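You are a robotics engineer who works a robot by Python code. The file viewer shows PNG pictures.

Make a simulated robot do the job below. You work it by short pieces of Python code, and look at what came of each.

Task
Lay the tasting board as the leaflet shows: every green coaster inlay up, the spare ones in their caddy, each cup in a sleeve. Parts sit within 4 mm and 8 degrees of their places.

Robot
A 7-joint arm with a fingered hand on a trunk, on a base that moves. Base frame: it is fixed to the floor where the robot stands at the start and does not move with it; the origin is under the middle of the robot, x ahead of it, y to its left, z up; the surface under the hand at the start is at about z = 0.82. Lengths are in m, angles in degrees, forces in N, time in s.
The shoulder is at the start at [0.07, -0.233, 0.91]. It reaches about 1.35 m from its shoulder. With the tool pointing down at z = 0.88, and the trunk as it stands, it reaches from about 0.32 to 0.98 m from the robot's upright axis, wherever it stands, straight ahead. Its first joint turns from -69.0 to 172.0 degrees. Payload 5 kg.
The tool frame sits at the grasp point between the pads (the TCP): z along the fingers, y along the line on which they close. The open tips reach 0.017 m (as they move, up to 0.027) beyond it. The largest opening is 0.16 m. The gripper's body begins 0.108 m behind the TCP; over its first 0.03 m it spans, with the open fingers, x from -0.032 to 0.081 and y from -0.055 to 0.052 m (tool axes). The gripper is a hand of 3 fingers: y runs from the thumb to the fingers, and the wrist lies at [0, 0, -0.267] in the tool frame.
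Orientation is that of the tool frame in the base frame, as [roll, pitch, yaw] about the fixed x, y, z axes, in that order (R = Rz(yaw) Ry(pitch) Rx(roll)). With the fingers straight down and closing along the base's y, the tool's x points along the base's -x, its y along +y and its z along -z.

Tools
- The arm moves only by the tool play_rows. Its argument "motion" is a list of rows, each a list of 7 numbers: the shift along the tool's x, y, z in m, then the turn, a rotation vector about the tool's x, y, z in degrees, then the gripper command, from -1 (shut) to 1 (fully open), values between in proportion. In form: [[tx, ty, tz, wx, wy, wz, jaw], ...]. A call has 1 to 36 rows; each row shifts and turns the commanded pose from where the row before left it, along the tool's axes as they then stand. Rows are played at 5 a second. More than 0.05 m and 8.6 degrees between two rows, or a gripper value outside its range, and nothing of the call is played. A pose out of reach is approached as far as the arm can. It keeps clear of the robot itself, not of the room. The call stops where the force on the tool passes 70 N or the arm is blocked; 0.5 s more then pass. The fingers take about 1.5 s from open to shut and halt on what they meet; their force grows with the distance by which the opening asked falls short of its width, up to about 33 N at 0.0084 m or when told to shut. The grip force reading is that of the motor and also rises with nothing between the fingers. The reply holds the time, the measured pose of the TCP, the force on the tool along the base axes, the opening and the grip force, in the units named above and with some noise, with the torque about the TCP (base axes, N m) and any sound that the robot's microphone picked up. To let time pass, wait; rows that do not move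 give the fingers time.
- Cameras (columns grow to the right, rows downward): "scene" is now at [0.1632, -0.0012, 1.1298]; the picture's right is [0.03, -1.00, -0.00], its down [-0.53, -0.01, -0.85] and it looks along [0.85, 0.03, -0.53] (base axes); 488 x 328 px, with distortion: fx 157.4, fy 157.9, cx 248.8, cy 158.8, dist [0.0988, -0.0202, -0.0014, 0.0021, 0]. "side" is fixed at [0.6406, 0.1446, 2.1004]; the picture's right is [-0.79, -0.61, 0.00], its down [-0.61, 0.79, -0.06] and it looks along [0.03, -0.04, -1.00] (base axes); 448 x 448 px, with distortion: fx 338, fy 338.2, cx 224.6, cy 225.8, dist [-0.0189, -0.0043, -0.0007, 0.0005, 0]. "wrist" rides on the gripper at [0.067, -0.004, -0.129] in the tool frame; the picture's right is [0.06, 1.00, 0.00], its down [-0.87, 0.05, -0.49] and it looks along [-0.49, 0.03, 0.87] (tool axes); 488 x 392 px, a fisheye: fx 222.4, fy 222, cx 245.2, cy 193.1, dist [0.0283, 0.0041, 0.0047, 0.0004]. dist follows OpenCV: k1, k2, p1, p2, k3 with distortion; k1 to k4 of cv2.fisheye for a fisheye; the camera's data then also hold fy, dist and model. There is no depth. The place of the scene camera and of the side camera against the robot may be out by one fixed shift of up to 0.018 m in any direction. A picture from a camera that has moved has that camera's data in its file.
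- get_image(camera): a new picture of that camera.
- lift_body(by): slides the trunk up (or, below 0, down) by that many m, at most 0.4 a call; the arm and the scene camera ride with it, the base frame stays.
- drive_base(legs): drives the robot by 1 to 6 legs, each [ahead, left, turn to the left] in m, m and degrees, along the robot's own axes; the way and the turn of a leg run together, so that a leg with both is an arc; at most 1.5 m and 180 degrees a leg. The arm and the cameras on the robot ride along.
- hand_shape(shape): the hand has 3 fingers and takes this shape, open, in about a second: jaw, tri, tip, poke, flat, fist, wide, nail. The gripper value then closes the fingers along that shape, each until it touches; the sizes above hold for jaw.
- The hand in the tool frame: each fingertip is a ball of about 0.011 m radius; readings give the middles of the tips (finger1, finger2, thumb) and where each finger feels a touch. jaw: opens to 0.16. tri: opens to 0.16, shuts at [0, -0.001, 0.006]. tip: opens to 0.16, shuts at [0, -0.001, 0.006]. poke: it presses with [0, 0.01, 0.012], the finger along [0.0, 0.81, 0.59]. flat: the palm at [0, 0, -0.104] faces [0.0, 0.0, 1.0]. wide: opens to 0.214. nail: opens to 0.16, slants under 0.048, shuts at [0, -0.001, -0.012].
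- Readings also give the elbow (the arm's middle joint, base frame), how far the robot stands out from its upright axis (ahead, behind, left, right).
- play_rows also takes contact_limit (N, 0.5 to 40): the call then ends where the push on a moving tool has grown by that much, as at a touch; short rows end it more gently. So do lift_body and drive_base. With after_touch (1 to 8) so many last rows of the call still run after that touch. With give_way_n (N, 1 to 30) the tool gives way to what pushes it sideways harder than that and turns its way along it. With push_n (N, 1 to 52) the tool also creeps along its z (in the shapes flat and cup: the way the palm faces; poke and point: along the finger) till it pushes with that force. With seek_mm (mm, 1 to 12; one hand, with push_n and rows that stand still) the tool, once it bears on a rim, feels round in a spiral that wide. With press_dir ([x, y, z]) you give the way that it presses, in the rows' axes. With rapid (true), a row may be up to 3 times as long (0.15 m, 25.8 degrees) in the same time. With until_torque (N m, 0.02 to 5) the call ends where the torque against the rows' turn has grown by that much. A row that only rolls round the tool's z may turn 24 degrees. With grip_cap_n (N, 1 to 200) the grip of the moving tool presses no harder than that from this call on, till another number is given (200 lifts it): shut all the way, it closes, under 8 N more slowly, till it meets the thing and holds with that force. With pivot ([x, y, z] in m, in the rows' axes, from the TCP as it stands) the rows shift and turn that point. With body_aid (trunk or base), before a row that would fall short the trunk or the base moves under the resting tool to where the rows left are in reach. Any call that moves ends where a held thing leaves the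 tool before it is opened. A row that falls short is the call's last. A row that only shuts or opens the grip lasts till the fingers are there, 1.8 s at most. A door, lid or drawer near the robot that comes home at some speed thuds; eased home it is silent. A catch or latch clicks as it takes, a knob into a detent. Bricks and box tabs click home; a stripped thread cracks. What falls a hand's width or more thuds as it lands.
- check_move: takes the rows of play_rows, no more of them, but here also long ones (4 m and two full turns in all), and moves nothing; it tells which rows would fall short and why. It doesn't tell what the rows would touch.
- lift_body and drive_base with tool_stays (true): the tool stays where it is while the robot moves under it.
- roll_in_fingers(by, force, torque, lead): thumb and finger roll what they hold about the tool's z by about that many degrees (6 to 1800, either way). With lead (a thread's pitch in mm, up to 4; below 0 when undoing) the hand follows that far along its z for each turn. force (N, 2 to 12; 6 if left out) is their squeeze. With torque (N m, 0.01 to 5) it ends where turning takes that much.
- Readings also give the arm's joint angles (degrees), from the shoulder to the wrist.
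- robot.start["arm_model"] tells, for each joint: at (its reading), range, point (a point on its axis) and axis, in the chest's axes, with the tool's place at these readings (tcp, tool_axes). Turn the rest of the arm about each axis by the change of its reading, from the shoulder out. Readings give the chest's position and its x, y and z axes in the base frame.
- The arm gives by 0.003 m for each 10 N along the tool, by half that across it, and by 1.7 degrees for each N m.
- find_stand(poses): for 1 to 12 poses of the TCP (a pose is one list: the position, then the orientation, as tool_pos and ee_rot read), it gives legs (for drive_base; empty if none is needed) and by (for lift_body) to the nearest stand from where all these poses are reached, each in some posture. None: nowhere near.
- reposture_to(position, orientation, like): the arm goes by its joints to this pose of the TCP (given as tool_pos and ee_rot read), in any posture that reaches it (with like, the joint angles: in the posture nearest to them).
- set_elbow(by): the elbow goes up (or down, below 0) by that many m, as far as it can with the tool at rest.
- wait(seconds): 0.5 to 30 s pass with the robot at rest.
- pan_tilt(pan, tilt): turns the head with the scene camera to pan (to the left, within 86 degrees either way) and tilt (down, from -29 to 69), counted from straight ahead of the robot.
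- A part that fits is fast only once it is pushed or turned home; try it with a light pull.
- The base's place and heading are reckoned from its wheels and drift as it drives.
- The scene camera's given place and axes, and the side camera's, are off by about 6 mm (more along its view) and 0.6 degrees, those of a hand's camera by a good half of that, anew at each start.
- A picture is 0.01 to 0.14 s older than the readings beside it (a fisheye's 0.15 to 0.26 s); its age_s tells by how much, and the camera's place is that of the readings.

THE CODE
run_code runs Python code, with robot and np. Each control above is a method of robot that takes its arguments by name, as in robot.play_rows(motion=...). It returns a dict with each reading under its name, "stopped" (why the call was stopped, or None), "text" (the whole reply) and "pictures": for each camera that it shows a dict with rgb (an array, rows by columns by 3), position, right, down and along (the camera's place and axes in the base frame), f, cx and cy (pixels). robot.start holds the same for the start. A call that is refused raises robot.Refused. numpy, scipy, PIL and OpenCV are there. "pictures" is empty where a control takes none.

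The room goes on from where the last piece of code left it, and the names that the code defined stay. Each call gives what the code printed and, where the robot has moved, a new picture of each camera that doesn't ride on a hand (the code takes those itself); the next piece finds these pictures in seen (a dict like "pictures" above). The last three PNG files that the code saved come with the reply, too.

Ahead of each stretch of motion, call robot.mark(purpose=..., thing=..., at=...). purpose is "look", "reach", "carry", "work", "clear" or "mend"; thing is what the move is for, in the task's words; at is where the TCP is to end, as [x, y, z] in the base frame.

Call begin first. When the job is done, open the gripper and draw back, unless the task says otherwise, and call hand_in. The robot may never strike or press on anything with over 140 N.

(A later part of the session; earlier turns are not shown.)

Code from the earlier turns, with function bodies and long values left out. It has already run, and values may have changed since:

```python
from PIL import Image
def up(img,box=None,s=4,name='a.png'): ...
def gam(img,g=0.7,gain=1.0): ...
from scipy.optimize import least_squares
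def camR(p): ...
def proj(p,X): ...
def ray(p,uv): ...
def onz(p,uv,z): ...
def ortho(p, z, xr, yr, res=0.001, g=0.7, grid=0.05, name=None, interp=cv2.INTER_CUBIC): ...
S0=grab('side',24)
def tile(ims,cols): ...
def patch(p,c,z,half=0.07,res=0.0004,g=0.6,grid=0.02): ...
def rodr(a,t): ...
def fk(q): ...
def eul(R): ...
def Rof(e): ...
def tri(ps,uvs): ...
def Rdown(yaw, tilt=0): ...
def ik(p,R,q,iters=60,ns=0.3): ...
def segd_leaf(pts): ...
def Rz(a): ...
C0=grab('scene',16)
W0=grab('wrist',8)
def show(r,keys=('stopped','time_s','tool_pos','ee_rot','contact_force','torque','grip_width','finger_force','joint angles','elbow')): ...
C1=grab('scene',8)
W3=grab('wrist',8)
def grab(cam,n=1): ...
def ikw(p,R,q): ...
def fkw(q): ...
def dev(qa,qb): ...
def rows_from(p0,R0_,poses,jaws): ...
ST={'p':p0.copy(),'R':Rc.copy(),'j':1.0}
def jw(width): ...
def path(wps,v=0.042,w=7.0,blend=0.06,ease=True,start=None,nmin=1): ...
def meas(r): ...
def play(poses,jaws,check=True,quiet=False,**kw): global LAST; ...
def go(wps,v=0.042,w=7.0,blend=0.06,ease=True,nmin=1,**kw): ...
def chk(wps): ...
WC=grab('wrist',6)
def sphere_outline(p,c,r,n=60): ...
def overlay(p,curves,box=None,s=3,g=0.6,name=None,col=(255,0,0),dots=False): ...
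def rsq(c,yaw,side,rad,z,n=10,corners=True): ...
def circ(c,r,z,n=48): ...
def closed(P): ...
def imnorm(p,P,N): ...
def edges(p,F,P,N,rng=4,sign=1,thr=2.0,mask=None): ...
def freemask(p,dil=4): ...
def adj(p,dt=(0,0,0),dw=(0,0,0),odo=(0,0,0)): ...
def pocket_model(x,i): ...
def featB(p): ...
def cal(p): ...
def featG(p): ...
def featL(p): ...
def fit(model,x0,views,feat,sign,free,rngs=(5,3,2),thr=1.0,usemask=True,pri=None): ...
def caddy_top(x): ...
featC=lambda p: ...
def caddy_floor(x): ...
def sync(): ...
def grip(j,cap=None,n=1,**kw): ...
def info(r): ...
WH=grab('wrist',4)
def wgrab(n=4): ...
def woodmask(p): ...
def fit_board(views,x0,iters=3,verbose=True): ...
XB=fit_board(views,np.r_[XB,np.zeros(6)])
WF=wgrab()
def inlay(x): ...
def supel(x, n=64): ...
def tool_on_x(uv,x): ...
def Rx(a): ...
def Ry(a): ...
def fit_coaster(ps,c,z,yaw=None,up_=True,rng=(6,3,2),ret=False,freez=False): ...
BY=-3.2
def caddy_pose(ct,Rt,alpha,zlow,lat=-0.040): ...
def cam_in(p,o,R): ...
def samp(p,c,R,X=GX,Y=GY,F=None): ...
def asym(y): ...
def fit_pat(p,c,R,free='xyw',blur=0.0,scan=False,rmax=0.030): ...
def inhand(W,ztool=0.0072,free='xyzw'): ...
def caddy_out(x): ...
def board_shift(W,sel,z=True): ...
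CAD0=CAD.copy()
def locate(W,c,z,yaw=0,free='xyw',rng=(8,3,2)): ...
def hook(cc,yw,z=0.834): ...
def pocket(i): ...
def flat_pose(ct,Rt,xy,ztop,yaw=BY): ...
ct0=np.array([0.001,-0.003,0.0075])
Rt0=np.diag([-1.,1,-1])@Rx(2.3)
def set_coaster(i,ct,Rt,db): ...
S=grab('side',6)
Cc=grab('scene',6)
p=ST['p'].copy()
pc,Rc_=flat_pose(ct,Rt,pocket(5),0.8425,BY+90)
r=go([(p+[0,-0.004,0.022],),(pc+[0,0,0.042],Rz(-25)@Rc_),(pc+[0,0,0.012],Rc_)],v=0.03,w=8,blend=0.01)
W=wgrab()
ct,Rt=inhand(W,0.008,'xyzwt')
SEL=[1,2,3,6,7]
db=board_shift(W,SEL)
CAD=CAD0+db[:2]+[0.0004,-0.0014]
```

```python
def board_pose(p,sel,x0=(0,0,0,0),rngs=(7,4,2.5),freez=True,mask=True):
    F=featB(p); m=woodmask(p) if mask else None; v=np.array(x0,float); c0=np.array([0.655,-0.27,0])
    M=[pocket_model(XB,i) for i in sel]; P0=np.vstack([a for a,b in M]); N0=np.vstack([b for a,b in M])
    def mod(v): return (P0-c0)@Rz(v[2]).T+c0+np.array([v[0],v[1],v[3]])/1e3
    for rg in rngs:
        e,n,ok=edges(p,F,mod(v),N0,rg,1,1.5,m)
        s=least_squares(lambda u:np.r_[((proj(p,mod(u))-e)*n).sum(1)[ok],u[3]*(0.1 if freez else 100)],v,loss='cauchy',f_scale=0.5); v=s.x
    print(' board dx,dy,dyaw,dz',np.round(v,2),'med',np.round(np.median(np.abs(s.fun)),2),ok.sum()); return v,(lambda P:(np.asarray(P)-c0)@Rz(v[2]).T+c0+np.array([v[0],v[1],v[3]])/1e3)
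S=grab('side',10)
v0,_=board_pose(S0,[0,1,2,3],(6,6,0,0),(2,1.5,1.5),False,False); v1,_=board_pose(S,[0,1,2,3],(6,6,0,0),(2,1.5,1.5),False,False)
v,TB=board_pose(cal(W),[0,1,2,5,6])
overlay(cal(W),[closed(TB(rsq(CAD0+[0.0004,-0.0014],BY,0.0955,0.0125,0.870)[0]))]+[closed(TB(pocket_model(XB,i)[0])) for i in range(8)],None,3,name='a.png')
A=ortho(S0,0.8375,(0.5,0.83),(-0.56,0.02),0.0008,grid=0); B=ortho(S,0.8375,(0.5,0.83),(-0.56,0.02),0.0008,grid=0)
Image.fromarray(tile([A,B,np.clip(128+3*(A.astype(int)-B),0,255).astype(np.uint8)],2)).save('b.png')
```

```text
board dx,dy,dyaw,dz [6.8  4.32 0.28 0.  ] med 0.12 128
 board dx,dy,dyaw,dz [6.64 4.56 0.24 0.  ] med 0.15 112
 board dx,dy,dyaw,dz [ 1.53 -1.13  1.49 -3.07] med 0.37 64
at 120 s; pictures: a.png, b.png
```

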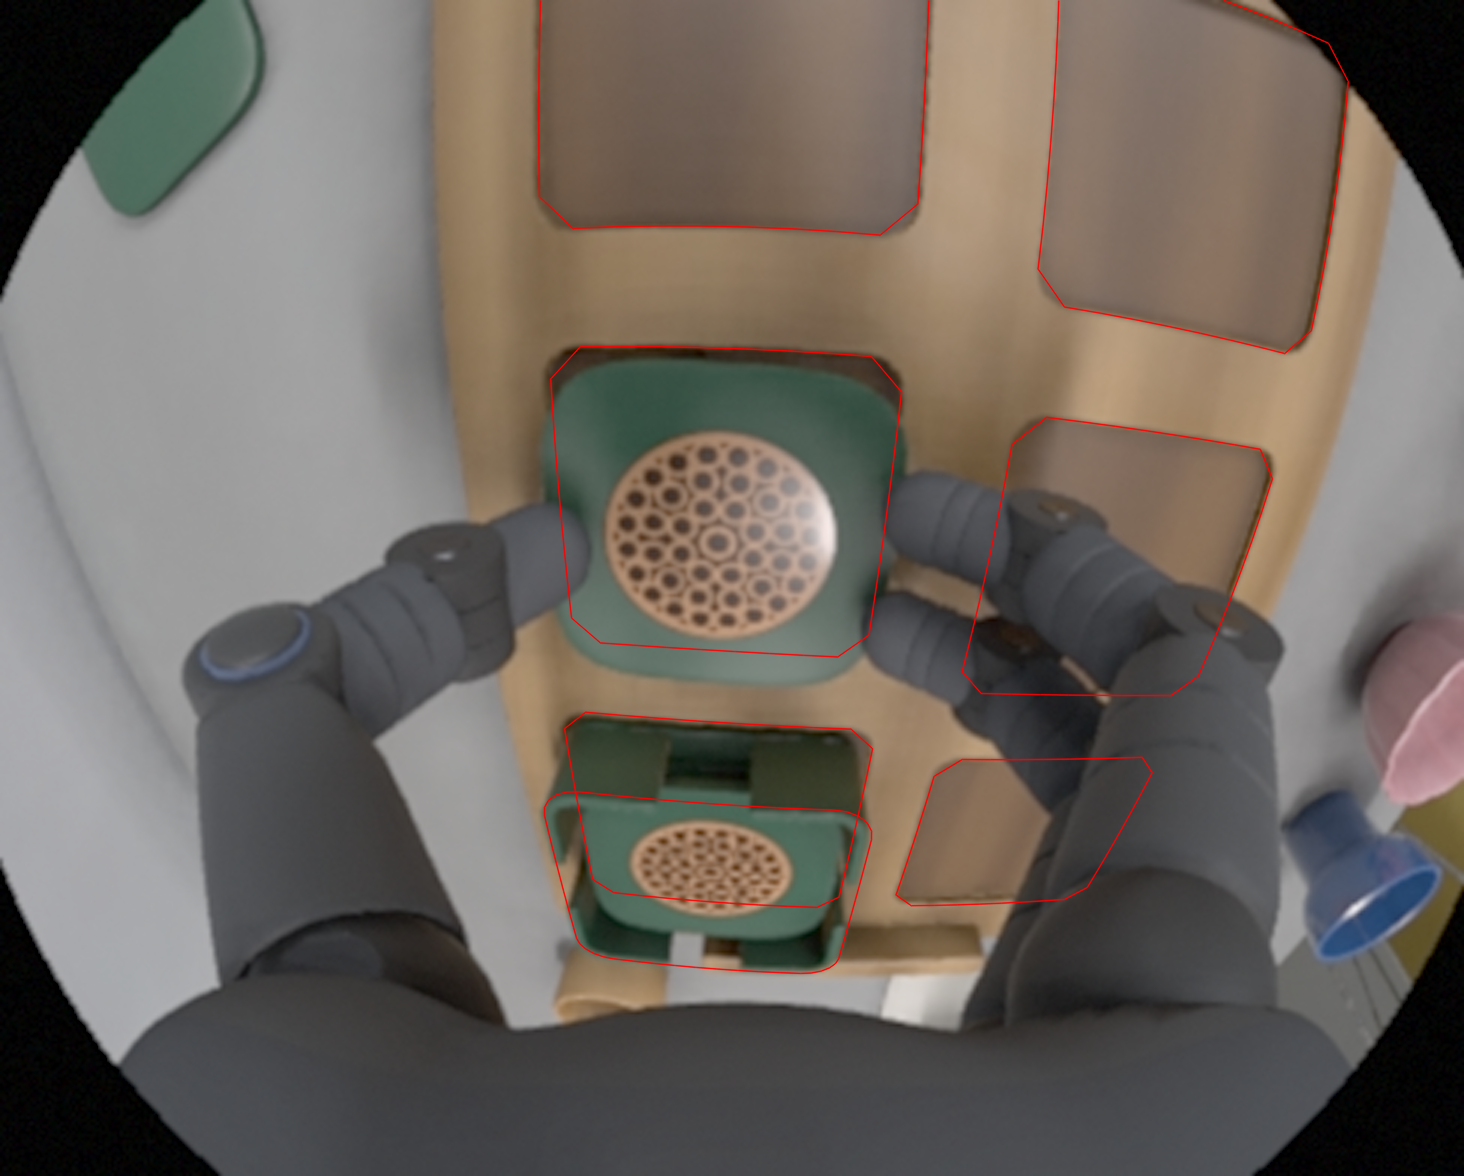

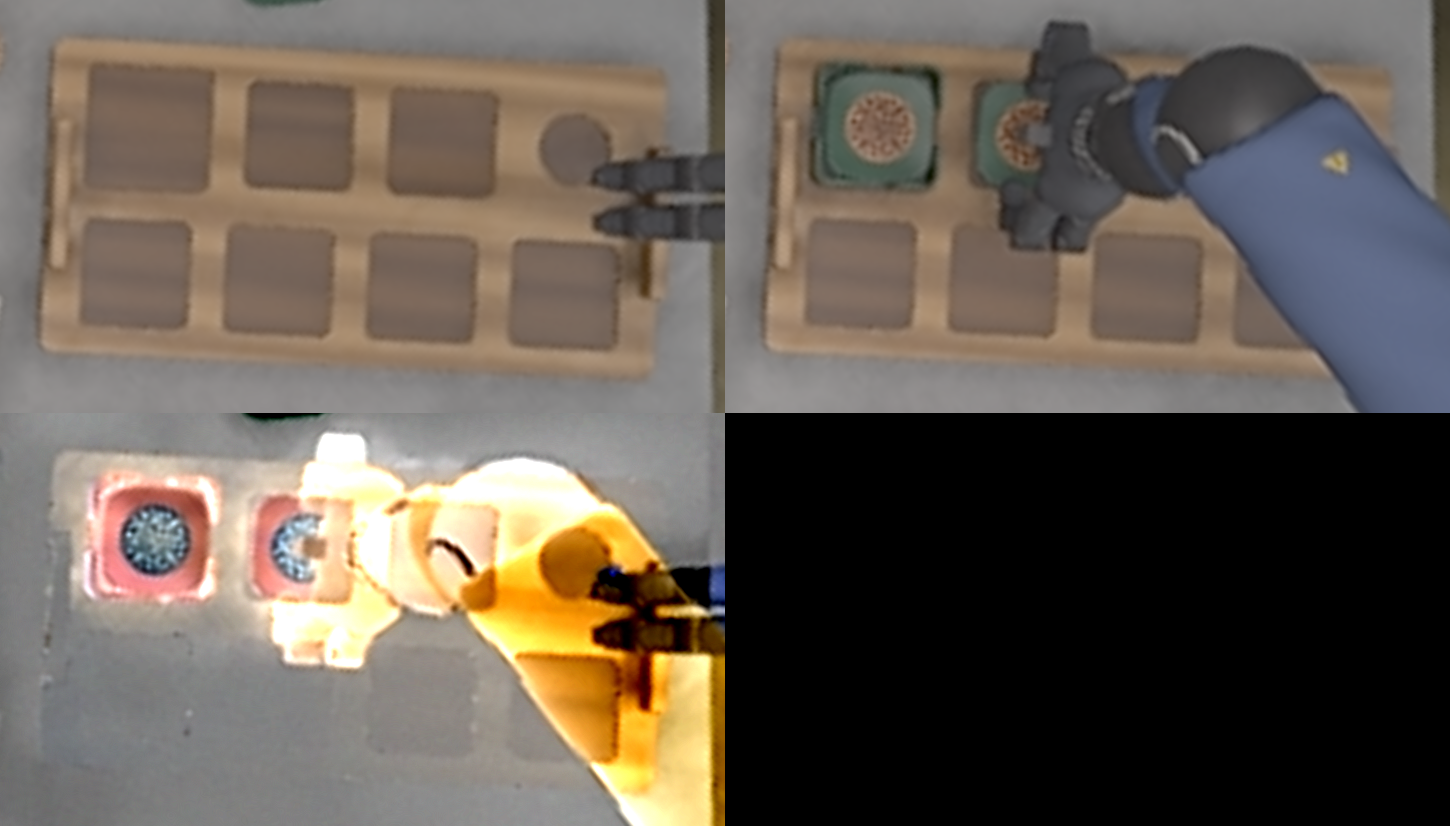

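```python
def coaster_err(W,i,sel):
    pm,Rm=W['tool']; v,TB=board_pose(cal(W),sel); c,R=inhand(W,0.008,'xyzwt'); t=TB(np.r_[pocket(i),0.8425])
    e=pm+Rm@c-t; ea=eul(Rm@R)-[0,0,BY+v[2]]; ea[2]=(ea[2]+45)%90-45
    print(' off pocket mm',np.round(e*1e3,1),'deg',np.round(ea,1)); return e,ea,c,R,t,v
def set_coaster(W,i,sel,lim=2.5):
    e,ea,c,R,t,v=coaster_err(W,i,sel); pm,Rm=W['tool']; yw_=eul(Rm@R)[2]-ea[2]
    pc,Rc_=flat_pose(c,R,t[:2],t[2],yw_); sync()
    r=go([(pc+[0,0,0.005],Rc_),(pc+[0,0,-0.006],)],v=0.004,blend=0.002,ease=False,contact_limit=lim); print(' ',r.get('touch'))
    W=wgrab(); e,ea,*_=coaster_err(W,i,sel); return e,ea,W
SEL=[0,1,2,5,6]
e,ea,W=set_coaster(W,5,SEL); up(gam(W['f32'],0.6),(130,80,370,260),5,'a.png');
```

```text
board dx,dy,dyaw,dz [ 1.53 -1.13  1.49 -3.07] med 0.37 64
 in hand (z-up frame): [-0.6 -4.  -8.7] [ 2.1  0.8 -0.1] 0.795
 off pocket mm [-1.2 -0.9 14.2] deg [-1.3  1.1 -1.9]
t121.2 stop: stopped in row 6: the force on the tool changed by as much as was asked; the commanded pose now lies on the row's line, as far along as the tool got pos [ 0.7105 -0.2254  0.8486] dp(mm) [ 0.9 -2.   6.6] dR [-0.   0.3 -0.1] F [-0.6, -0.8, -0.5] w 0.0604 gf 10.0 q [  72   94 -110   98  -51   -4  -61]
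  [[0.0093, 0.0383, 0.0076], [-0.0091, 0.0383, 0.0079], [0.0008, -0.0457, 0.0114]]
 board dx,dy,dyaw,dz [-0.63  1.22 -0.03 -0.88] med 0.23 61
 in hand (z-up frame): [ 1.4 -3.3 -7.9] [ 1.6  1.1 -0.1] 0.756
 off pocket mm [ 1.  -0.7 -0.8] deg [-0.2  0.3  1.4]
at 121 s; pictures: scene, side, a.png
```

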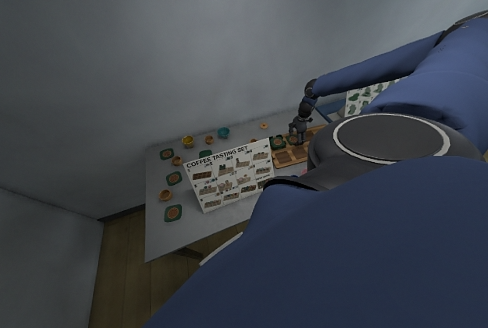

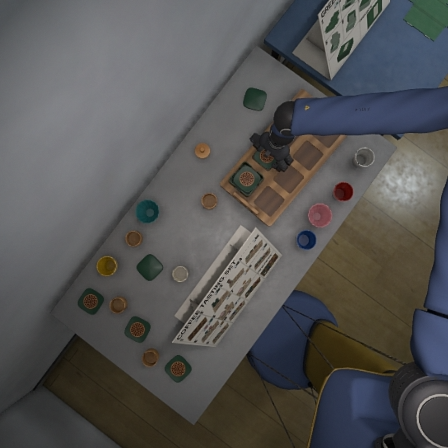

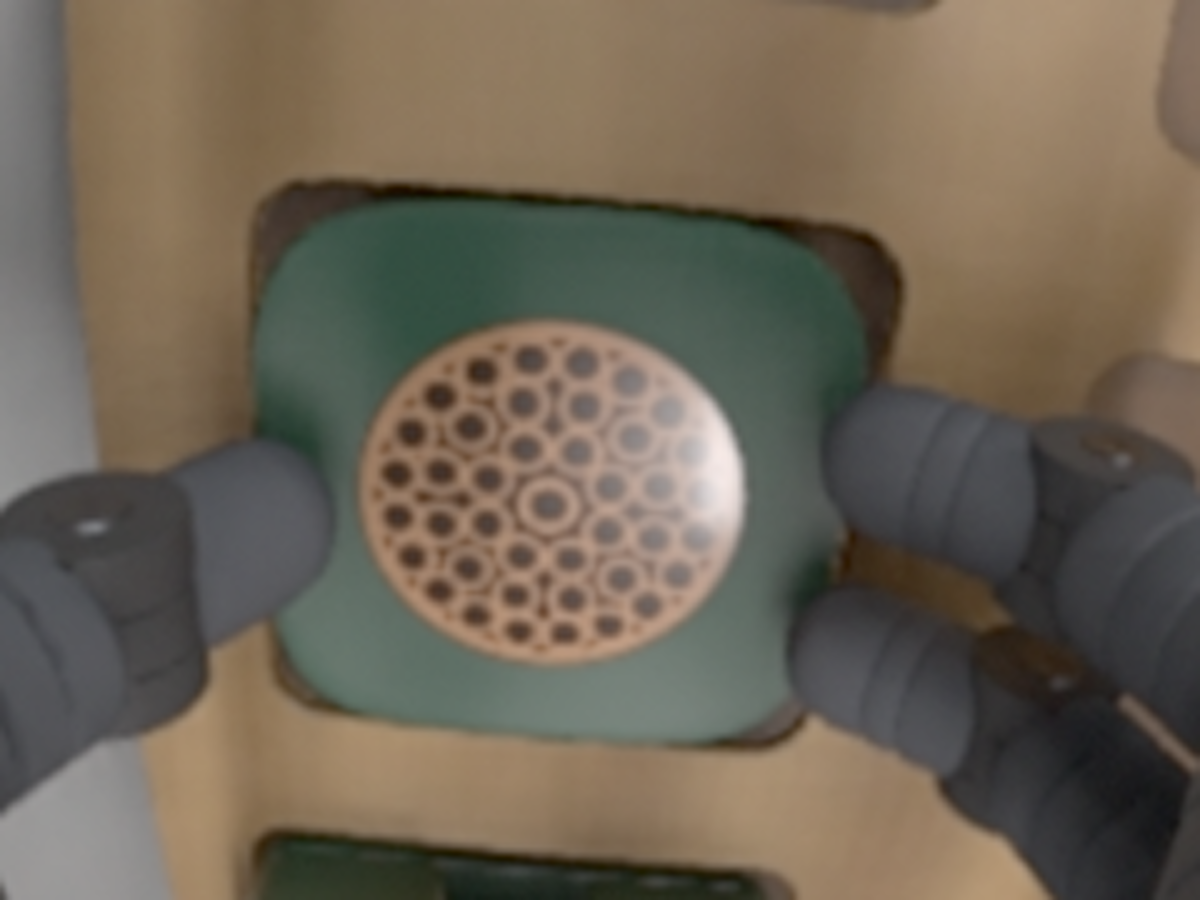

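```python
def unhook():
    sync(); p=ST['p'].copy(); R=ST['R']
    return play([(p+[0,0,0.001],R),(p+[0,0,0.004],R),(p+[0,0,0.006],R),(p+[0,0,0.009],R),(p+[0,0,0.02],R),(p+[0,0,0.032],R)],[jw(0.0665)]*6,check=False)
robot.mark(purpose='clear',thing='coaster',at=[0.71,-0.225,0.88])
r=unhook(); W=wgrab(); v,TB=board_pose(cal(W),SEL); t=TB(np.r_[pocket(5),0.8425]); cc,yw=locate(W,t[:2],t[2],BY,'xyzwt'); print((cc-t)*1e3)
up(gam(W['f32'],0.6),None,2.5,'a.png')
xg=fit_coaster([WF,W0],(0.887,-0.381),0.8258,yaw=22,up_=False)
xd=fit_coaster([W3],(0.808,0.375),0.8258,yaw=-6,up_=False)
```

```text
t122.9 stop: None pos [ 0.7093 -0.2226  0.8815] dp(mm) [-1.2  2.8  0.9] dR [0. 0. 0.] F [-0.1, 0.3, 0.1] w 0.066 gf 0.0 q [  73   96 -106  100  -55   -4  -61]
 board dx,dy,dyaw,dz [ 0.75  2.87 -0.04 -1.15] med 0.19 76
 coaster [ 0.7143 -0.2215  0.8417] [-0.9  0.4 -1.8] score 0.77 r 0.0273 (0.07, 40)
[-0.1136  0.1587  0.4006]
 outline [ 0.8848 -0.3764 21.62    0.0414  4.2     0.8258] (0.58, 109)
 outline [  0.8083   0.3695 -10.8294   0.0414   4.2      0.8258] (0.36, 64)
at 123 s; pictures: scene, side, a.png
```

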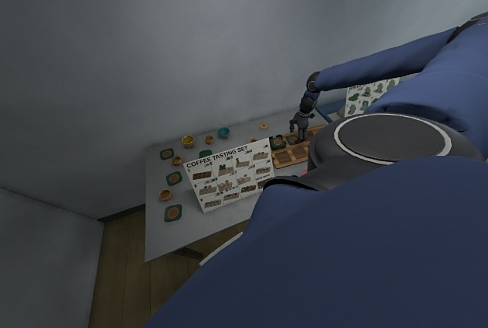

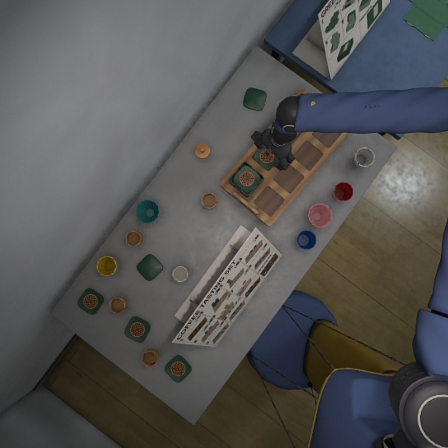

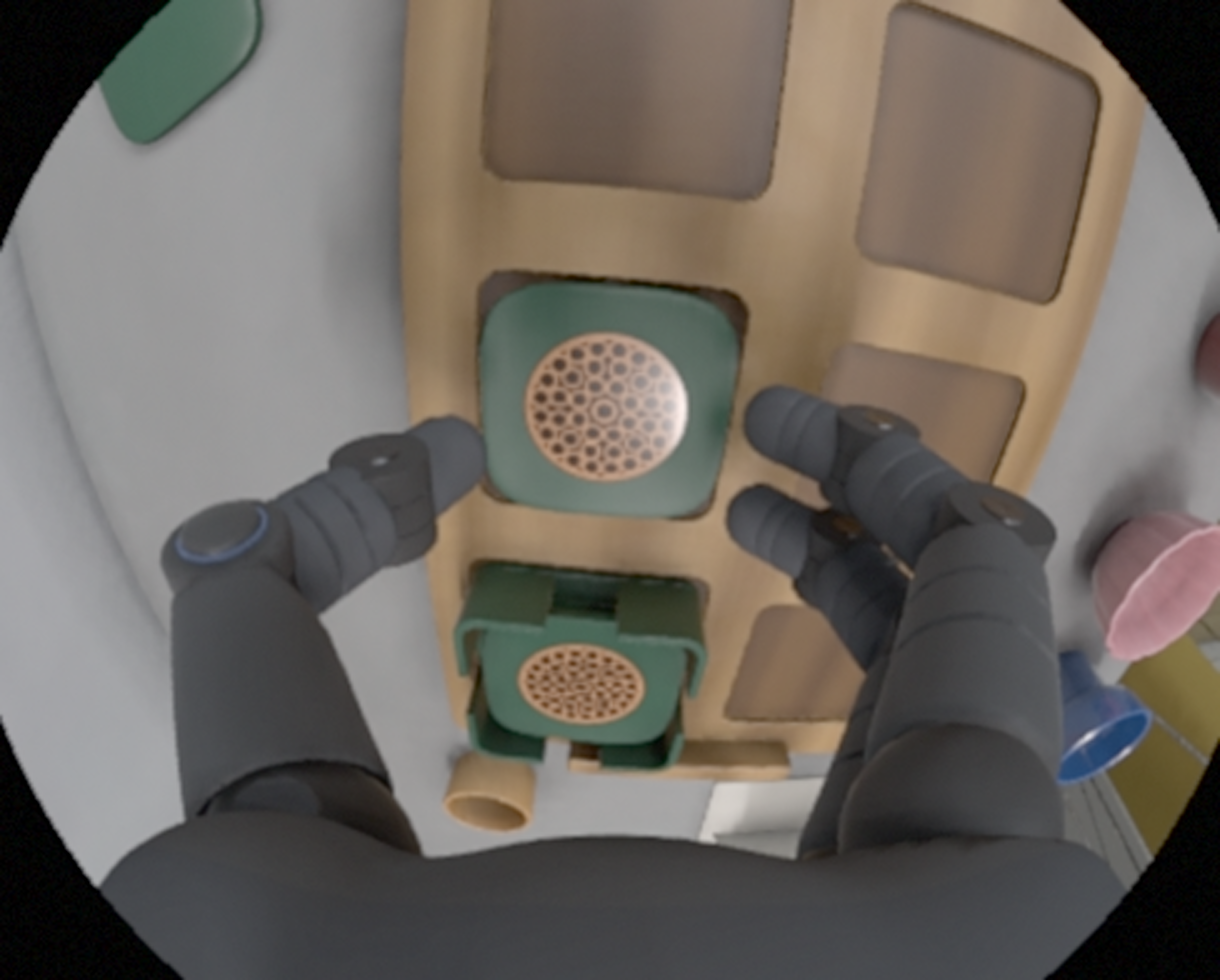

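```python
def go(wps,v=0.042,w=7.0,blend=0.06,ease=True,nmin=1,settle=0,**kw):
    ps,js=path(wps,v,w,blend,ease,nmin=nmin)
    return play(ps+[ps[-1]]*settle,js+[js[-1]]*settle,**kw)
def Rhook(yw): return Rz(yw)@Rx(0.9)@Rdown(0)
robot.mark(purpose='reach',thing='coaster',at=[0.905,0.61,0.835])
sync(); p=ST['p'].copy()
r=go([(p+[0.01,0.01,0.06],),([0.80,0.15,0.95],Rdown(45)),([0.88,0.58,0.945],Rhook(3)),([0.905,0.61,0.90],),([0.905,0.61,0.865],)],blend=0.07,v=0.046,settle=1)
W=wgrab(); cc,yw=locate(W,(0.905,0.61),0.8258,3,rng=(12,4,2)); up(gam(W['f32'],0.6),None,2.5,'a.png');
```

```text
t127.8 stop: None pos [0.9042 0.6089 0.8649] dp(mm) [-0.8 -1.1 -0.1] dR [-0.   0.1  0.2] F [0.1, 0.4, 0.2] w 0.066 gf 0.0 q [  80   17 -105   57  -68    1   64]
 coaster [0.9028 0.6079 0.8258] [0.  0.  4.4] score 0.953 r 0.027 (0.06, 40)
at 128 s; pictures: scene, side, a.png
```

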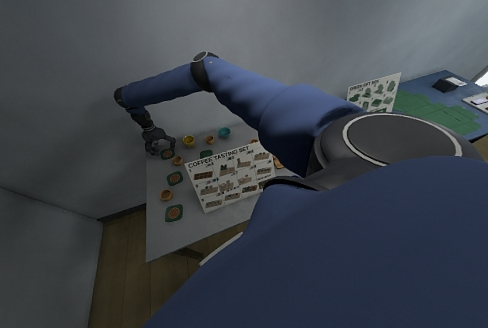

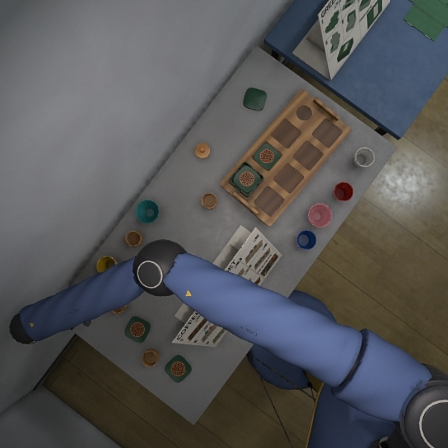

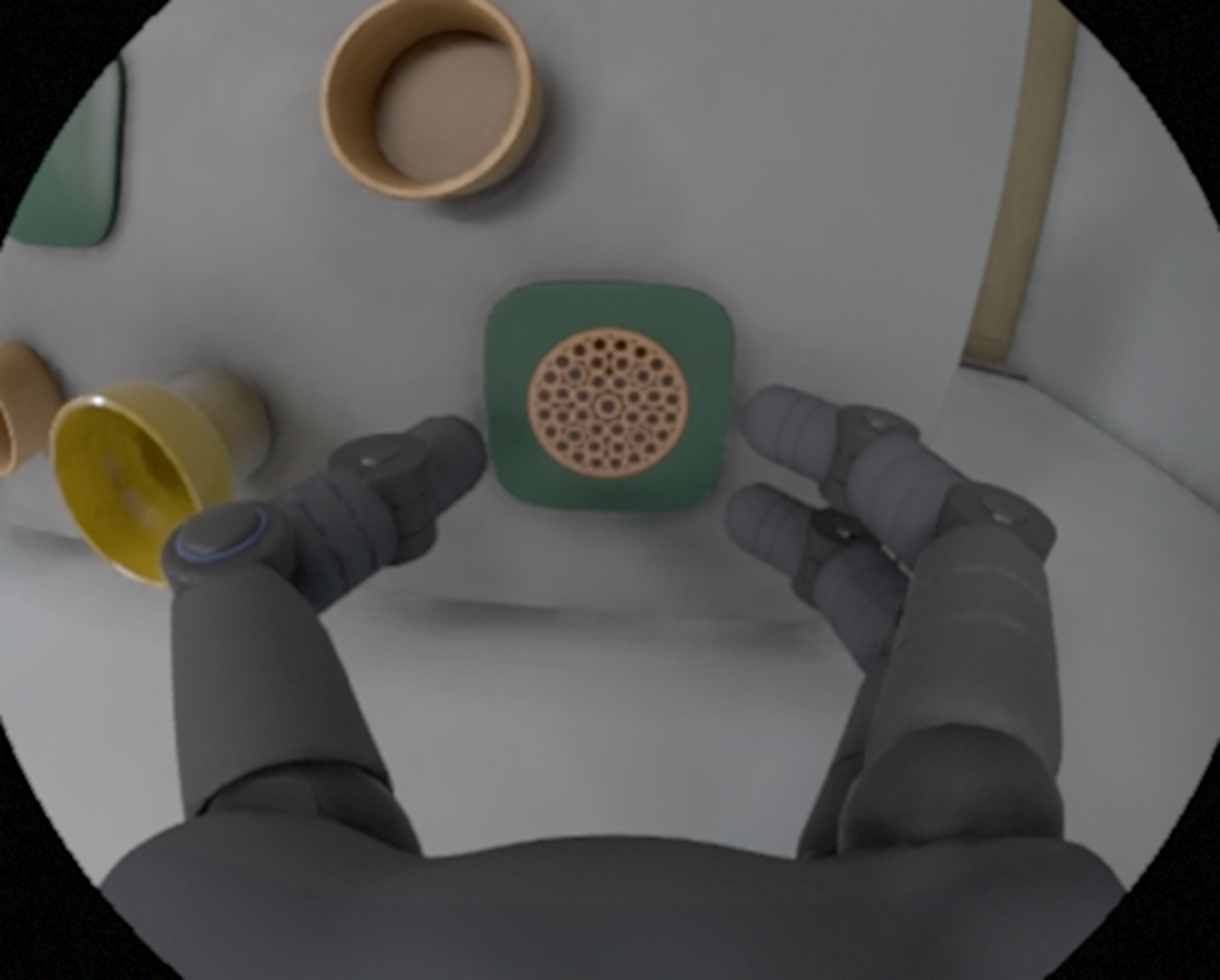

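```python
WA=W
cc,yw=locate(W,cc[:2],0.8258,yw,'xyzw')
hook(cc,yw,z=cc[2]+0.0088)
robot.mark(purpose='carry',thing='coaster',at=[*pocket(6),0.85])
pc,Rc_=flat_pose(ct0,Rt0,pocket(6),0.8425); p=ST['p'].copy()
r=go([(p+[0,0,0.11],),([0.82,0.40,0.945],),([0.76,-0.1,0.935],),(pc+[0,0,0.06],Rc_),(pc+[0,0,0.012],)],v=0.044,blend=0.05,settle=1); print(r.get('touch'))
W=wgrab(); SEL=[1,2,3,6,7]; coaster_err(W,6,SEL); up(gam(W['f32'],0.6),None,2.5,'a.png');
```

```text
coaster [0.904  0.608  0.8228] [0.  0.  4.4] score 0.983 r 0.027 (0.06, 40)
t129.4 stop: None pos [0.9032 0.6082 0.8376] dp(mm) [-0.7 -1.   6. ] dR [ 0.  -0.1 -0.1] F [-0.2, 0.2, 13.9] w 0.0661 gf 0.1 q [  78   16 -106   55  -67    1   61]
  [[0.0149, 0.0436, 0.0027], [-0.0147, 0.0438, 0.0021], [0.0001, -0.0464, -0.0001]] [[0.015, 0.0415, 0.0107], [-0.0152, 0.0409, 0.0112], [0.0002, -0.0421, 0.0102]]
t130.5 stop: None pos [0.9021 0.6093 0.8349] dp(mm) [-1.8  0.1  3.3] dR [-0.7 -0.3 -0.1] F [-2.1, 0.4, 11.6] w 0.0591 gf 9.7 q [  78   15 -106   54  -67    1   61]
  [[0.0154, 0.041, -0.0034], [-0.0154, 0.0405, -0.004], [0.0003, -0.0446, -0.0021]] [[0.0092, 0.0385, 0.0073], [-0.0087, 0.0383, 0.0071], [0.0022, -0.0441, 0.0105]] [-0.09, 0.4, 8.42]
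t137.0 stop: None pos [ 0.7069 -0.3345  0.8614] dp(mm) [-2.2  0.3 -0.5] dR [-0.4 -0.2  0.3] F [0.0, -0.2, -0.4] w 0.0596 gf 10.6 q [  79   97 -114   90  -55   -2   21]
[[0.0091, 0.0382, 0.0067], [-0.0092, 0.0375, 0.0077], [0.0053, -0.0445, 0.0122]]
 board dx,dy,dyaw,dz [ 1.04 -1.08 -0.07 -1.15] med 0.31 75
 in hand (z-up frame): [ 1.6 -4.  -9.5] [ 3.9  1.2 -0.4] 0.806
 off pocket mm [-0.6  0.1 10.8] deg [ 1.3  1.  -0.1]
at 137 s; pictures: scene, side, a.png
```

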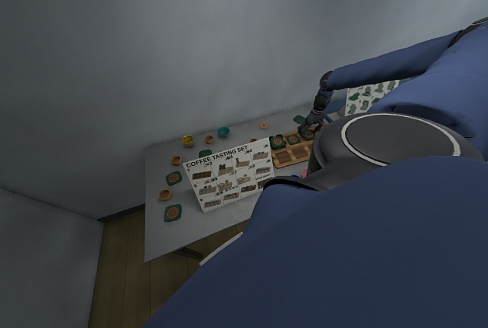

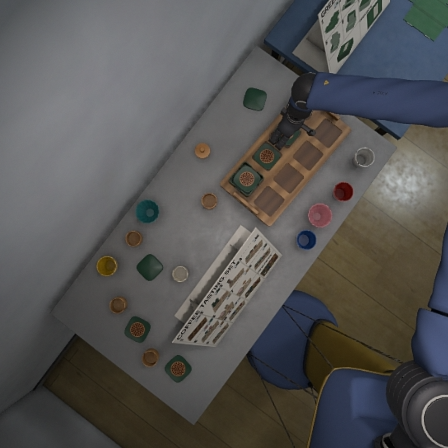

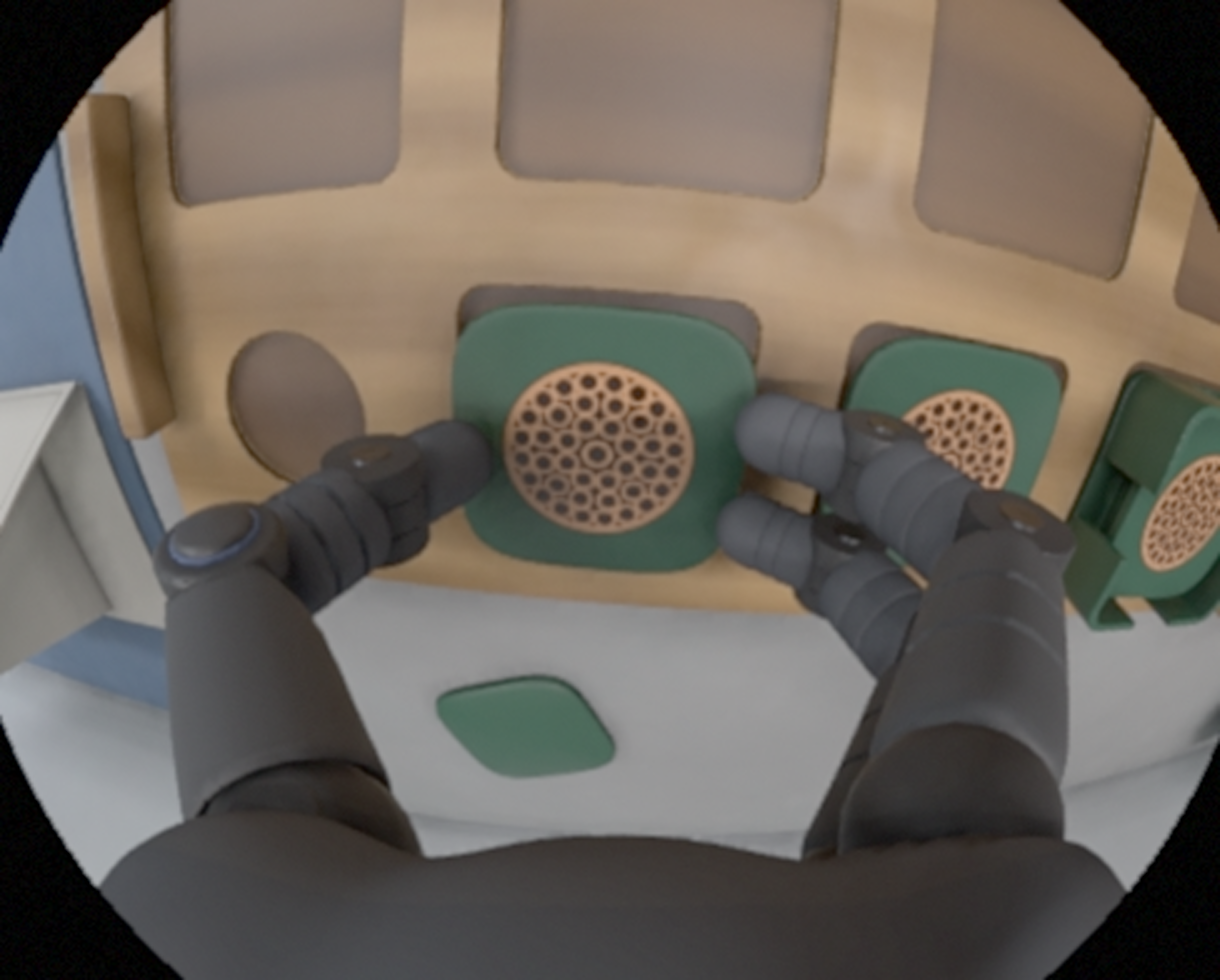

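```python
e,ea,W=set_coaster(W,6,SEL)
if np.hypot(*e[:2])<0.002 and e[2]<0.002:
    robot.mark(purpose='clear',thing='coaster',at=[0.707,-0.335,0.88])
    r=unhook(); W=wgrab(); v,TB=board_pose(cal(W),SEL); t=TB(np.r_[pocket(6),0.8425]); cc,yw=locate(W,t[:2],t[2],BY,'xyzwt'); print((cc-t)*1e3)
a=up(gam(C0['f32'],0.6),(252,170,488,235),6); b=up(gam(WH['f32'],0.5),(220,280,330,345),6); c=up(gam(WC['f32'],0.5),(215,230,305,305),6)
o=np.zeros((390+450,1416,3),np.uint8); o[:390]=a; o[390:780,:660]=b; o[390:,700:1240]=c; Image.fromarray(o).save('a.png')
```

```text
board dx,dy,dyaw,dz [ 1.04 -1.08 -0.07 -1.15] med 0.31 75
 in hand (z-up frame): [ 1.6 -4.  -9.5] [ 3.9  1.2 -0.4] 0.806
 off pocket mm [-0.6  0.1 10.8] deg [ 1.3  1.  -0.1]
t138.6 stop: stopped in row 5: the force on the tool changed by as much as was asked; the commanded pose now lies on the row's line, as far along as the tool got pos [ 0.7081 -0.3339  0.8491] dp(mm) [0.7 0.5 4.6] dR [ 0.6 -0.  -0.3] F [-2.1, 0.5, 0.2] w 0.0596 gf 10.1 q [  78   96 -115   90  -53   -3   22]
  [[0.0097, 0.0384, 0.0069], [-0.0103, 0.0376, 0.0071], [-0.0045, -0.0445, 0.0123]]
 board dx,dy,dyaw,dz [ 1.9  -0.89 -0.   -0.84] med 0.27 70
 in hand (z-up frame): [ 2.6 -4.3 -7.8] [3.7 0.6 0. ] 0.82
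 off pocket mm [ 0.8  0.  -0. ] deg [ 0.3 -0.6  0.1]
t140.9 stop: None pos [ 0.7078 -0.3347  0.8825] dp(mm) [-0.3 -0.8  1.4] dR [0. 0. 0.] F [0.7, -0.4, -0.3] w 0.0666 gf 0.0 q [  78   98 -111   92  -57   -3   21]
 board dx,dy,dyaw,dz [-0.32 -0.24 -0.07 -0.23] med 0.28 81
 coaster [ 0.7079 -0.3376  0.842 ] [-0.3  0.4 -3.1] score 0.845 r 0.0273 (0.04, 40)
[ 0.3345  0.7417 -0.3006]
at 141 s; pictures: scene, side, a.png
```

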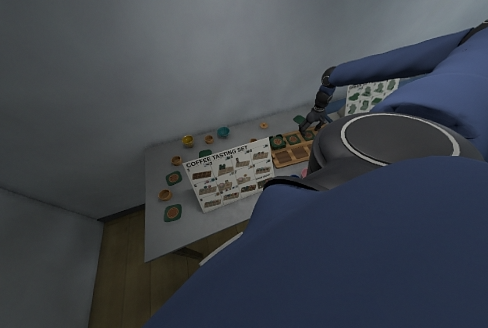

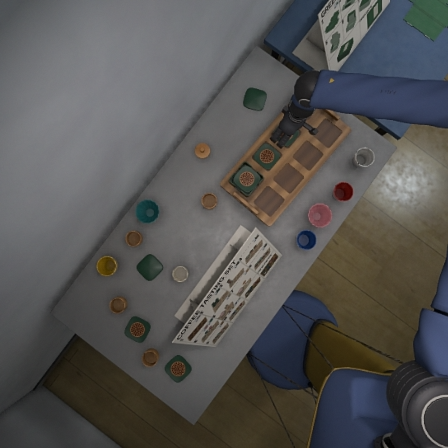

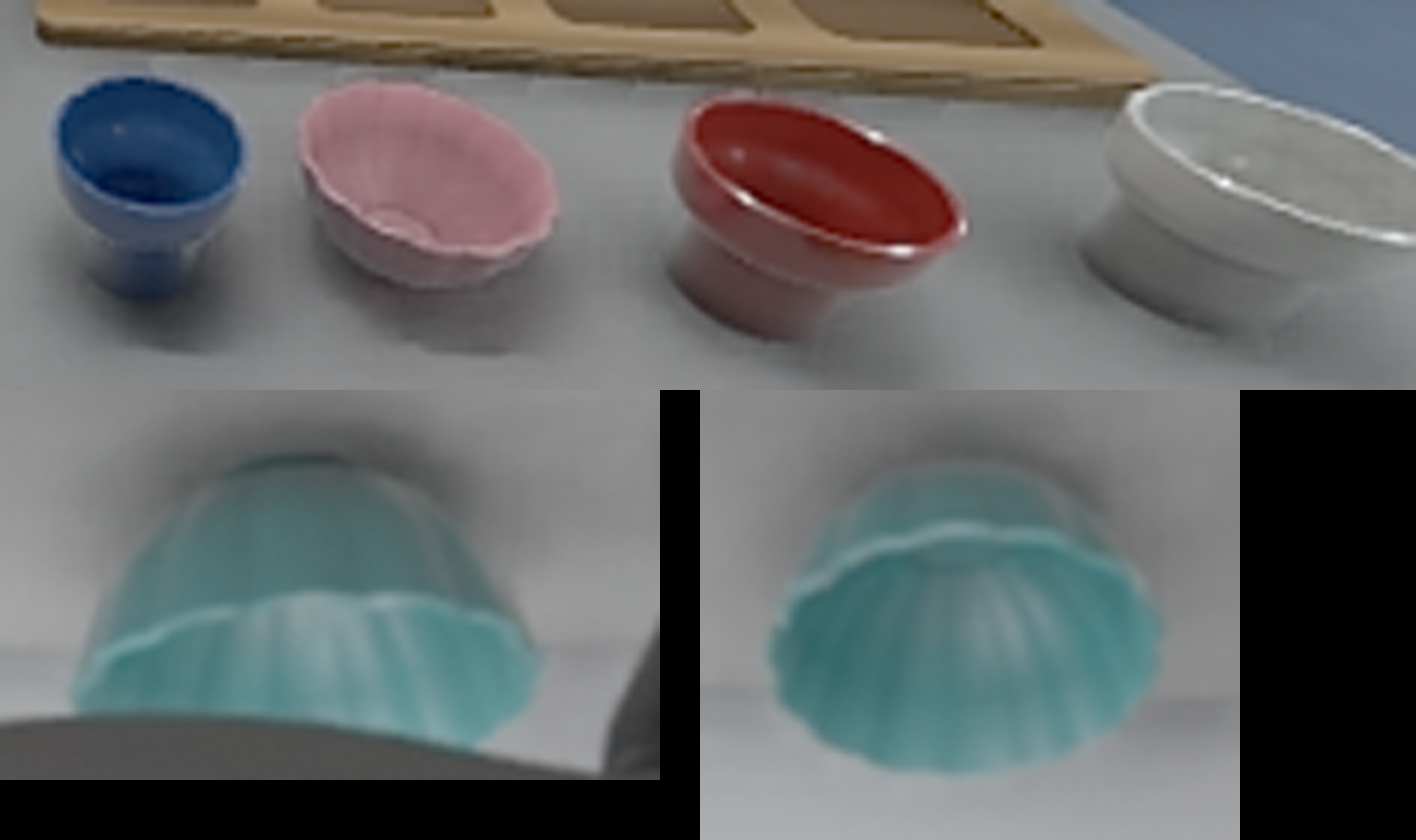

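```python
def featS(p):
    f=p['f32']; return np.sqrt(((f-f.mean(2,keepdims=True))**2).sum(2))/(f.mean(2)+10)*100
def fit_rim(views,x0,feat=featS,sign=-1,free=(0,1,2,3),taper=0.1,rngs=(6,3,2),thr=0.7,usemask=True,n=60):
    x=np.array(x0,float); free=list(free); Fs=[feat(p) for p in views]; Ms=[freemask(p) if usemask and p['model']=='fisheye' else None for p in views]
    for rg in rngs:
        P,N=circ(x,x[2],x[3],n); obs=[]
        for p,F,m in zip(views,Fs,Ms):
            e,nn,ok=edges(p,F,P,N,rg if p['f']<300 else min(rg,3),sign,thr,m); d=P-p['position']
            ok&=((N*d).sum(1)/(-d[:,2])>-taper); obs.append((e,nn,ok))
        def res(y):
            xx=x.copy(); xx[free]=y; P,N=circ(xx,xx[2],xx[3],n)
            return np.concatenate([(((proj(p,P)-e)*nn).sum(1))[ok] for p,(e,nn,ok) in zip(views,obs)])
        s=least_squares(res,x[free],loss='cauchy',f_scale=0.7,x_scale='jac'); x[free]=s.x
    print(' rim',x,'med %.2f n %d'%(np.median(np.abs(s.fun)),len(s.fun))); return x
def crop(p,x,curves,size=350,half=0.06,g=0.6):
    c=np.array([x[0],x[1],x[3]-0.015]); uv=proj(p,c); h=half/np.linalg.norm(c-p['position'])*p['f']*1.15
    o=overlay(p,curves,(uv[0]-h,uv[1]-h,uv[0]+h,uv[1]+h),size/(2*h),g,dots=True); return o[:size,:size]
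SS=adj(S0,odo=(-0.0068,-0.0055,-0.25))
def shifted(p,d): q=dict(p); q['position']=p['position']+np.array(d); return q
# scene camera at the start, tied to the board
CC0=C0; CC1=C1
for nm,p in(('C0',C0),('C1',C1)): board_pose(p,[0,1,2,3,4,5,6],(0,0,0,0),(3,2,1.5),True,False)
xt=fit_rim([cal(WC),cal(W3),cal(WH)],[0.935,0.212,0.042,0.868],taper=0.25)
xp=fit_rim([SS,C0,C1],[0.428,-0.16,0.044,0.866],taper=0.25)
ims=[crop(p,xt,[circ(xt,xt[2],xt[3])[0]]) for p in(cal(WC),cal(W3),cal(WH),SS)]+[crop(p,xp,[circ(xp,xp[2],xp[3])[0]]) for p in(SS,C0,C1)]
Image.fromarray(tile(ims,4)).save('a.png')
```

```text
board dx,dy,dyaw,dz [ 6.84  3.51  0.25 -3.69] med 0.21 224
 board dx,dy,dyaw,dz [ 5.11  3.64  0.17 -2.14] med 0.15 224
 rim [0.9336 0.212  0.0417 0.8677] med 0.21 n 91
 rim [ 0.4283 -0.1535  0.0415  0.8703] med 0.53 n 133
at 141 s; pictures: a.png
```

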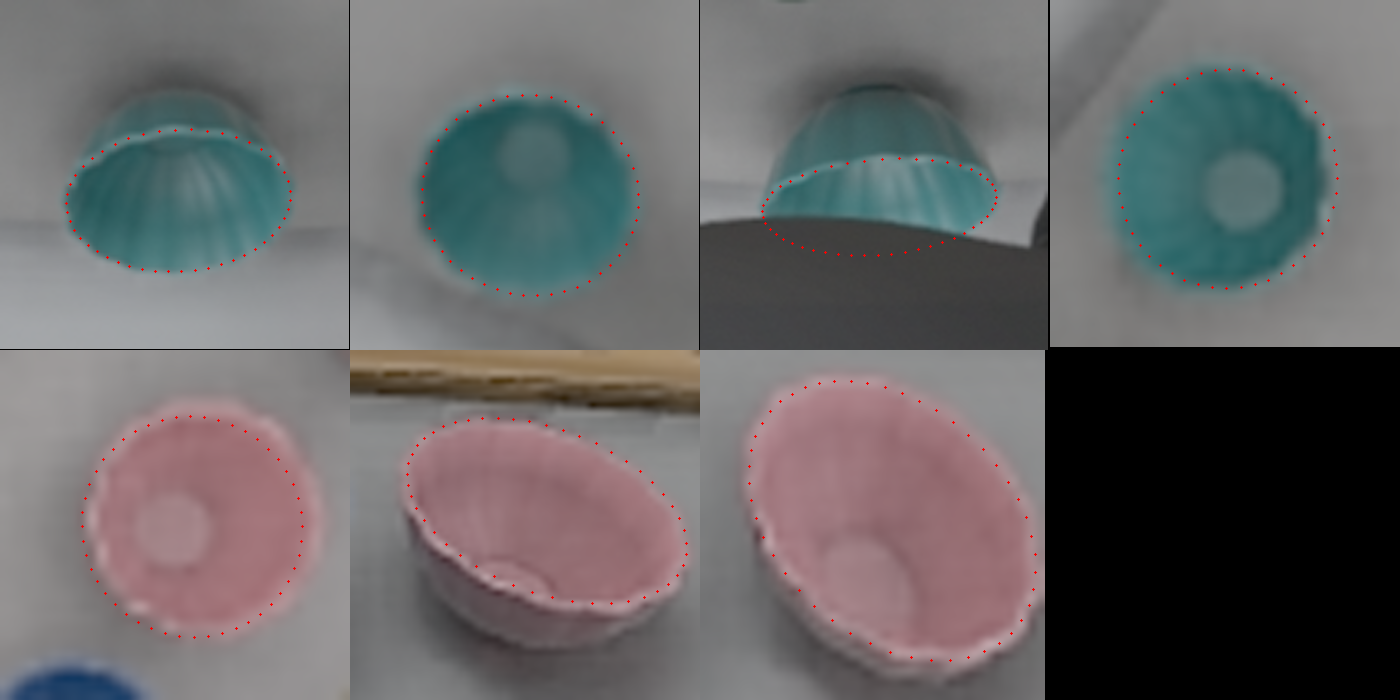

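```python
robot.mark(purpose='reach',thing='pink bowl',at=[0.424,-0.16,0.865])
r=robot.hand_shape(shape='jaw'); LAST=r; ST['j']=1.0
sync(); p=ST['p'].copy()
r=go([(p+[-0.03,0.02,0.06],Rdown(10)),([0.43,-0.162,0.945],Rdown(87),jw(0.11)),([0.424,-0.16,0.905],)],blend=0.05,settle=1)
W=wgrab(); WPK=W
xp=fit_rim([cal(W)],[0.424,-0.16,0.0425,0.868],free=(0,1,2),taper=0.3,rngs=(12,4,2))
overlay(cal(W),[circ(xp,xp[2],xp[3])[0]],None,2.5,name='a.png',dots=True);
```

```text
t146.5 stop: None pos [ 0.4239 -0.1592  0.9054] dp(mm) [-0.1  0.8  0.4] dR [-0.4 -0.1 -0.3] F [1.0, -1.0, 0.6] w 0.111 gf 0.0 q [  73  114 -118  132  -51  -22  -54]
 rim [ 0.4272 -0.1595  0.043   0.868 ] med 0.38 n 37
at 146 s; pictures: scene, side, a.png
```

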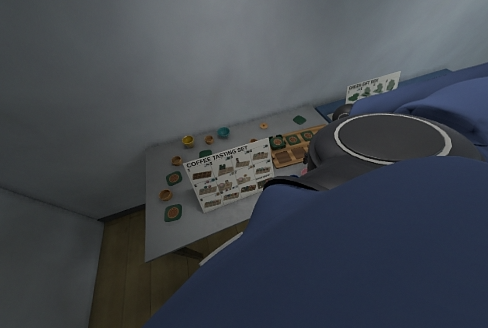

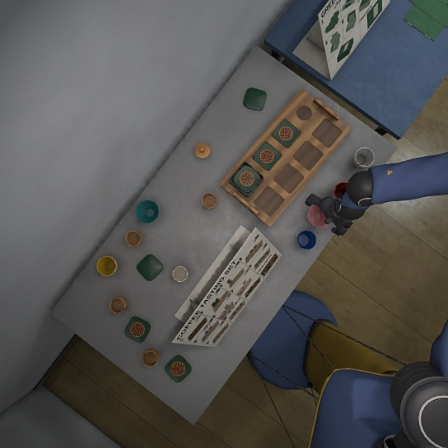

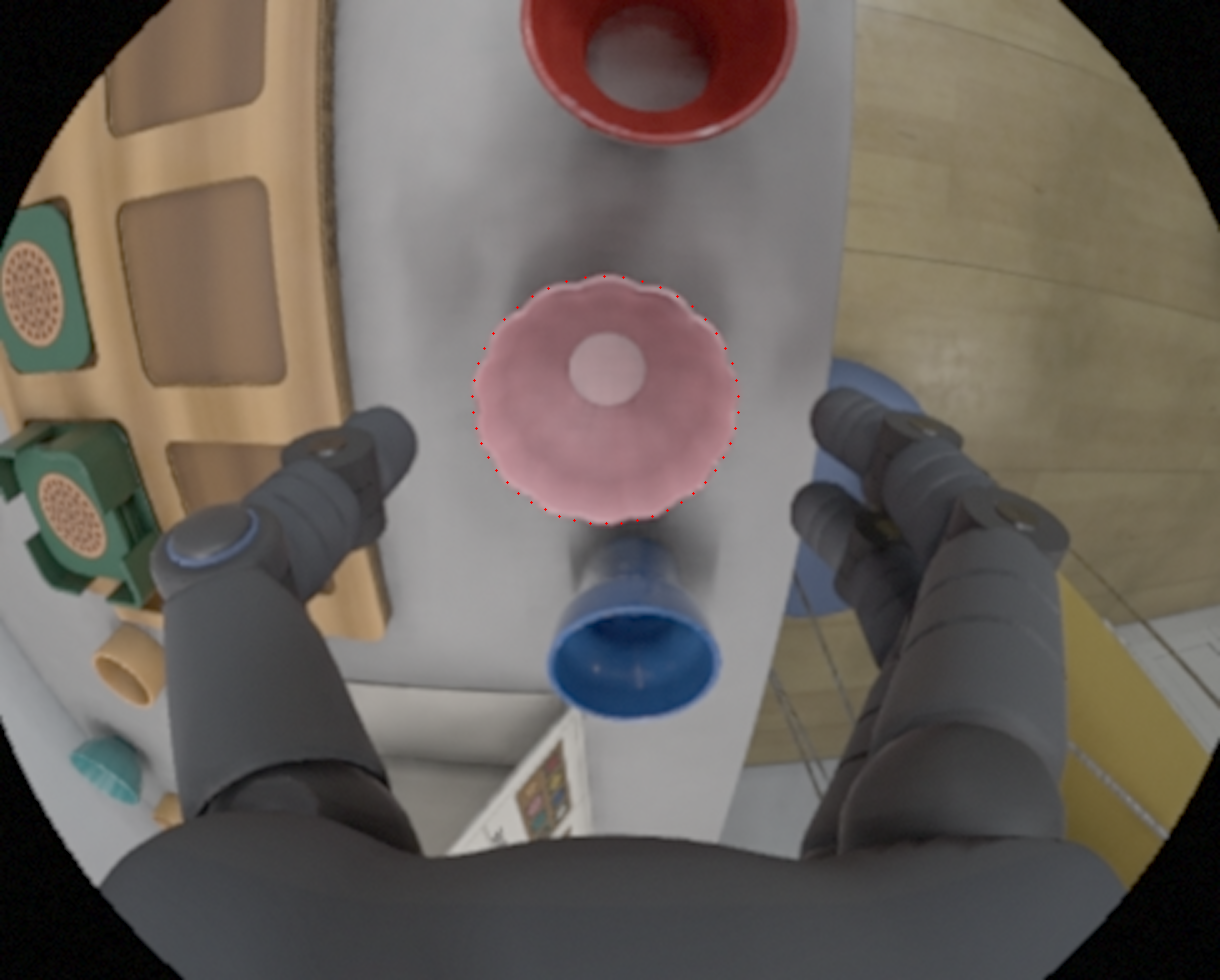

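```python
def pick_round(c,ztcp,yaw,width,cap=8,off=0.001,wmin=0.0,wmax=0.2,v=0.012):
    sync(); R=Rdown(yaw); t=np.array(c[:2])-Rz(yaw)[:2,:2]@[0,off]
    r=go([([t[0],t[1],max(ztcp+0.012,min(ST['p'][2]-0.008,ztcp+0.025))],R,jw(width)),([t[0],t[1],ztcp],)],v=v,blend=0.006)
    r=grip(-1,cap); 
    if r['finger_force']<0.6*cap: r=grip(-1,cap,n=3)
    print(' ',r['fingertips'],r.get('touch'),r.get('mean force'))
    if not(wmin<r['grip_width']<wmax and r['finger_force']>0.5*cap): raise RuntimeError('odd grip')
    return r
r=pick_round(xp,0.869,87,0.104,wmin=0.07,wmax=0.09); zg=r['tool_pos'][2]
W=wgrab(); WPG=W
xg_=fit_rim([cal(W)],xp,free=(0,1,2),taper=0.6,rngs=(6,3,2))
robot.mark(purpose='carry',thing='pink bowl',at=[*pocket(6),0.892])
p=ST['p'].copy(); t=np.r_[pocket(6),zg+0.0225]
r=go([(p+[0,0,0.075],),(t+[0,0,0.055],),(t+[0,0,0.014],)],v=0.036,blend=0.04,settle=1); print(r.get('touch'))
W=wgrab(); Image.fromarray(tile([overlay(cal(WPG),[circ(xg_,xg_[2],xg_[3])[0]],(100,60,400,290),2.4,dots=True),up(gam(W['f32'],0.6),None,1.5)],2)).save('a.png')
```

```text
t147.9 stop: None pos [ 0.4295 -0.1595  0.8667] dp(mm) [ 1.3  0.1 -2.3] dR [0.1 0.4 0.3] F [-0.4, -0.3, 0.9] w 0.1036 gf 0.1 q [  72  111 -122  129  -46  -22  -56]
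t149.9 stop: None pos [ 0.4295 -0.1596  0.8666] dp(mm) [ 1.3 -0.  -2.4] dR [0.1 0.3 0.3] F [-0.2, 0.0, 0.6] w 0.0769 gf 7.7 q [  72  111 -122  129  -46  -22  -56]
  [[0.0151, 0.048, 0.0061], [-0.0148, 0.0479, 0.0055], [0.0007, -0.0523, 0.005]] [[0.0124, 0.0403, 0.0053], [-0.0128, 0.0386, 0.0045], [-0.0009, -0.043, 0.0018]] [-0.14, 0.0, 0.08]
 rim [ 0.4288 -0.1596  0.0422  0.868 ] med 0.38 n 24
t153.9 stop: None pos [ 0.7089 -0.3381  0.9012] dp(mm) [ 1.  -0.1 -1.9] dR [0.  0.4 0.3] F [0.1, 0.6, -1.5] w 0.0768 gf 7.5 q [  73   98 -106   90  -58    2  -71]
[[0.0128, 0.0388, 0.004], [-0.0131, 0.0385, 0.0037], [-0.0016, -0.0427, 0.0008]]
at 154 s; pictures: scene, side, a.png
```

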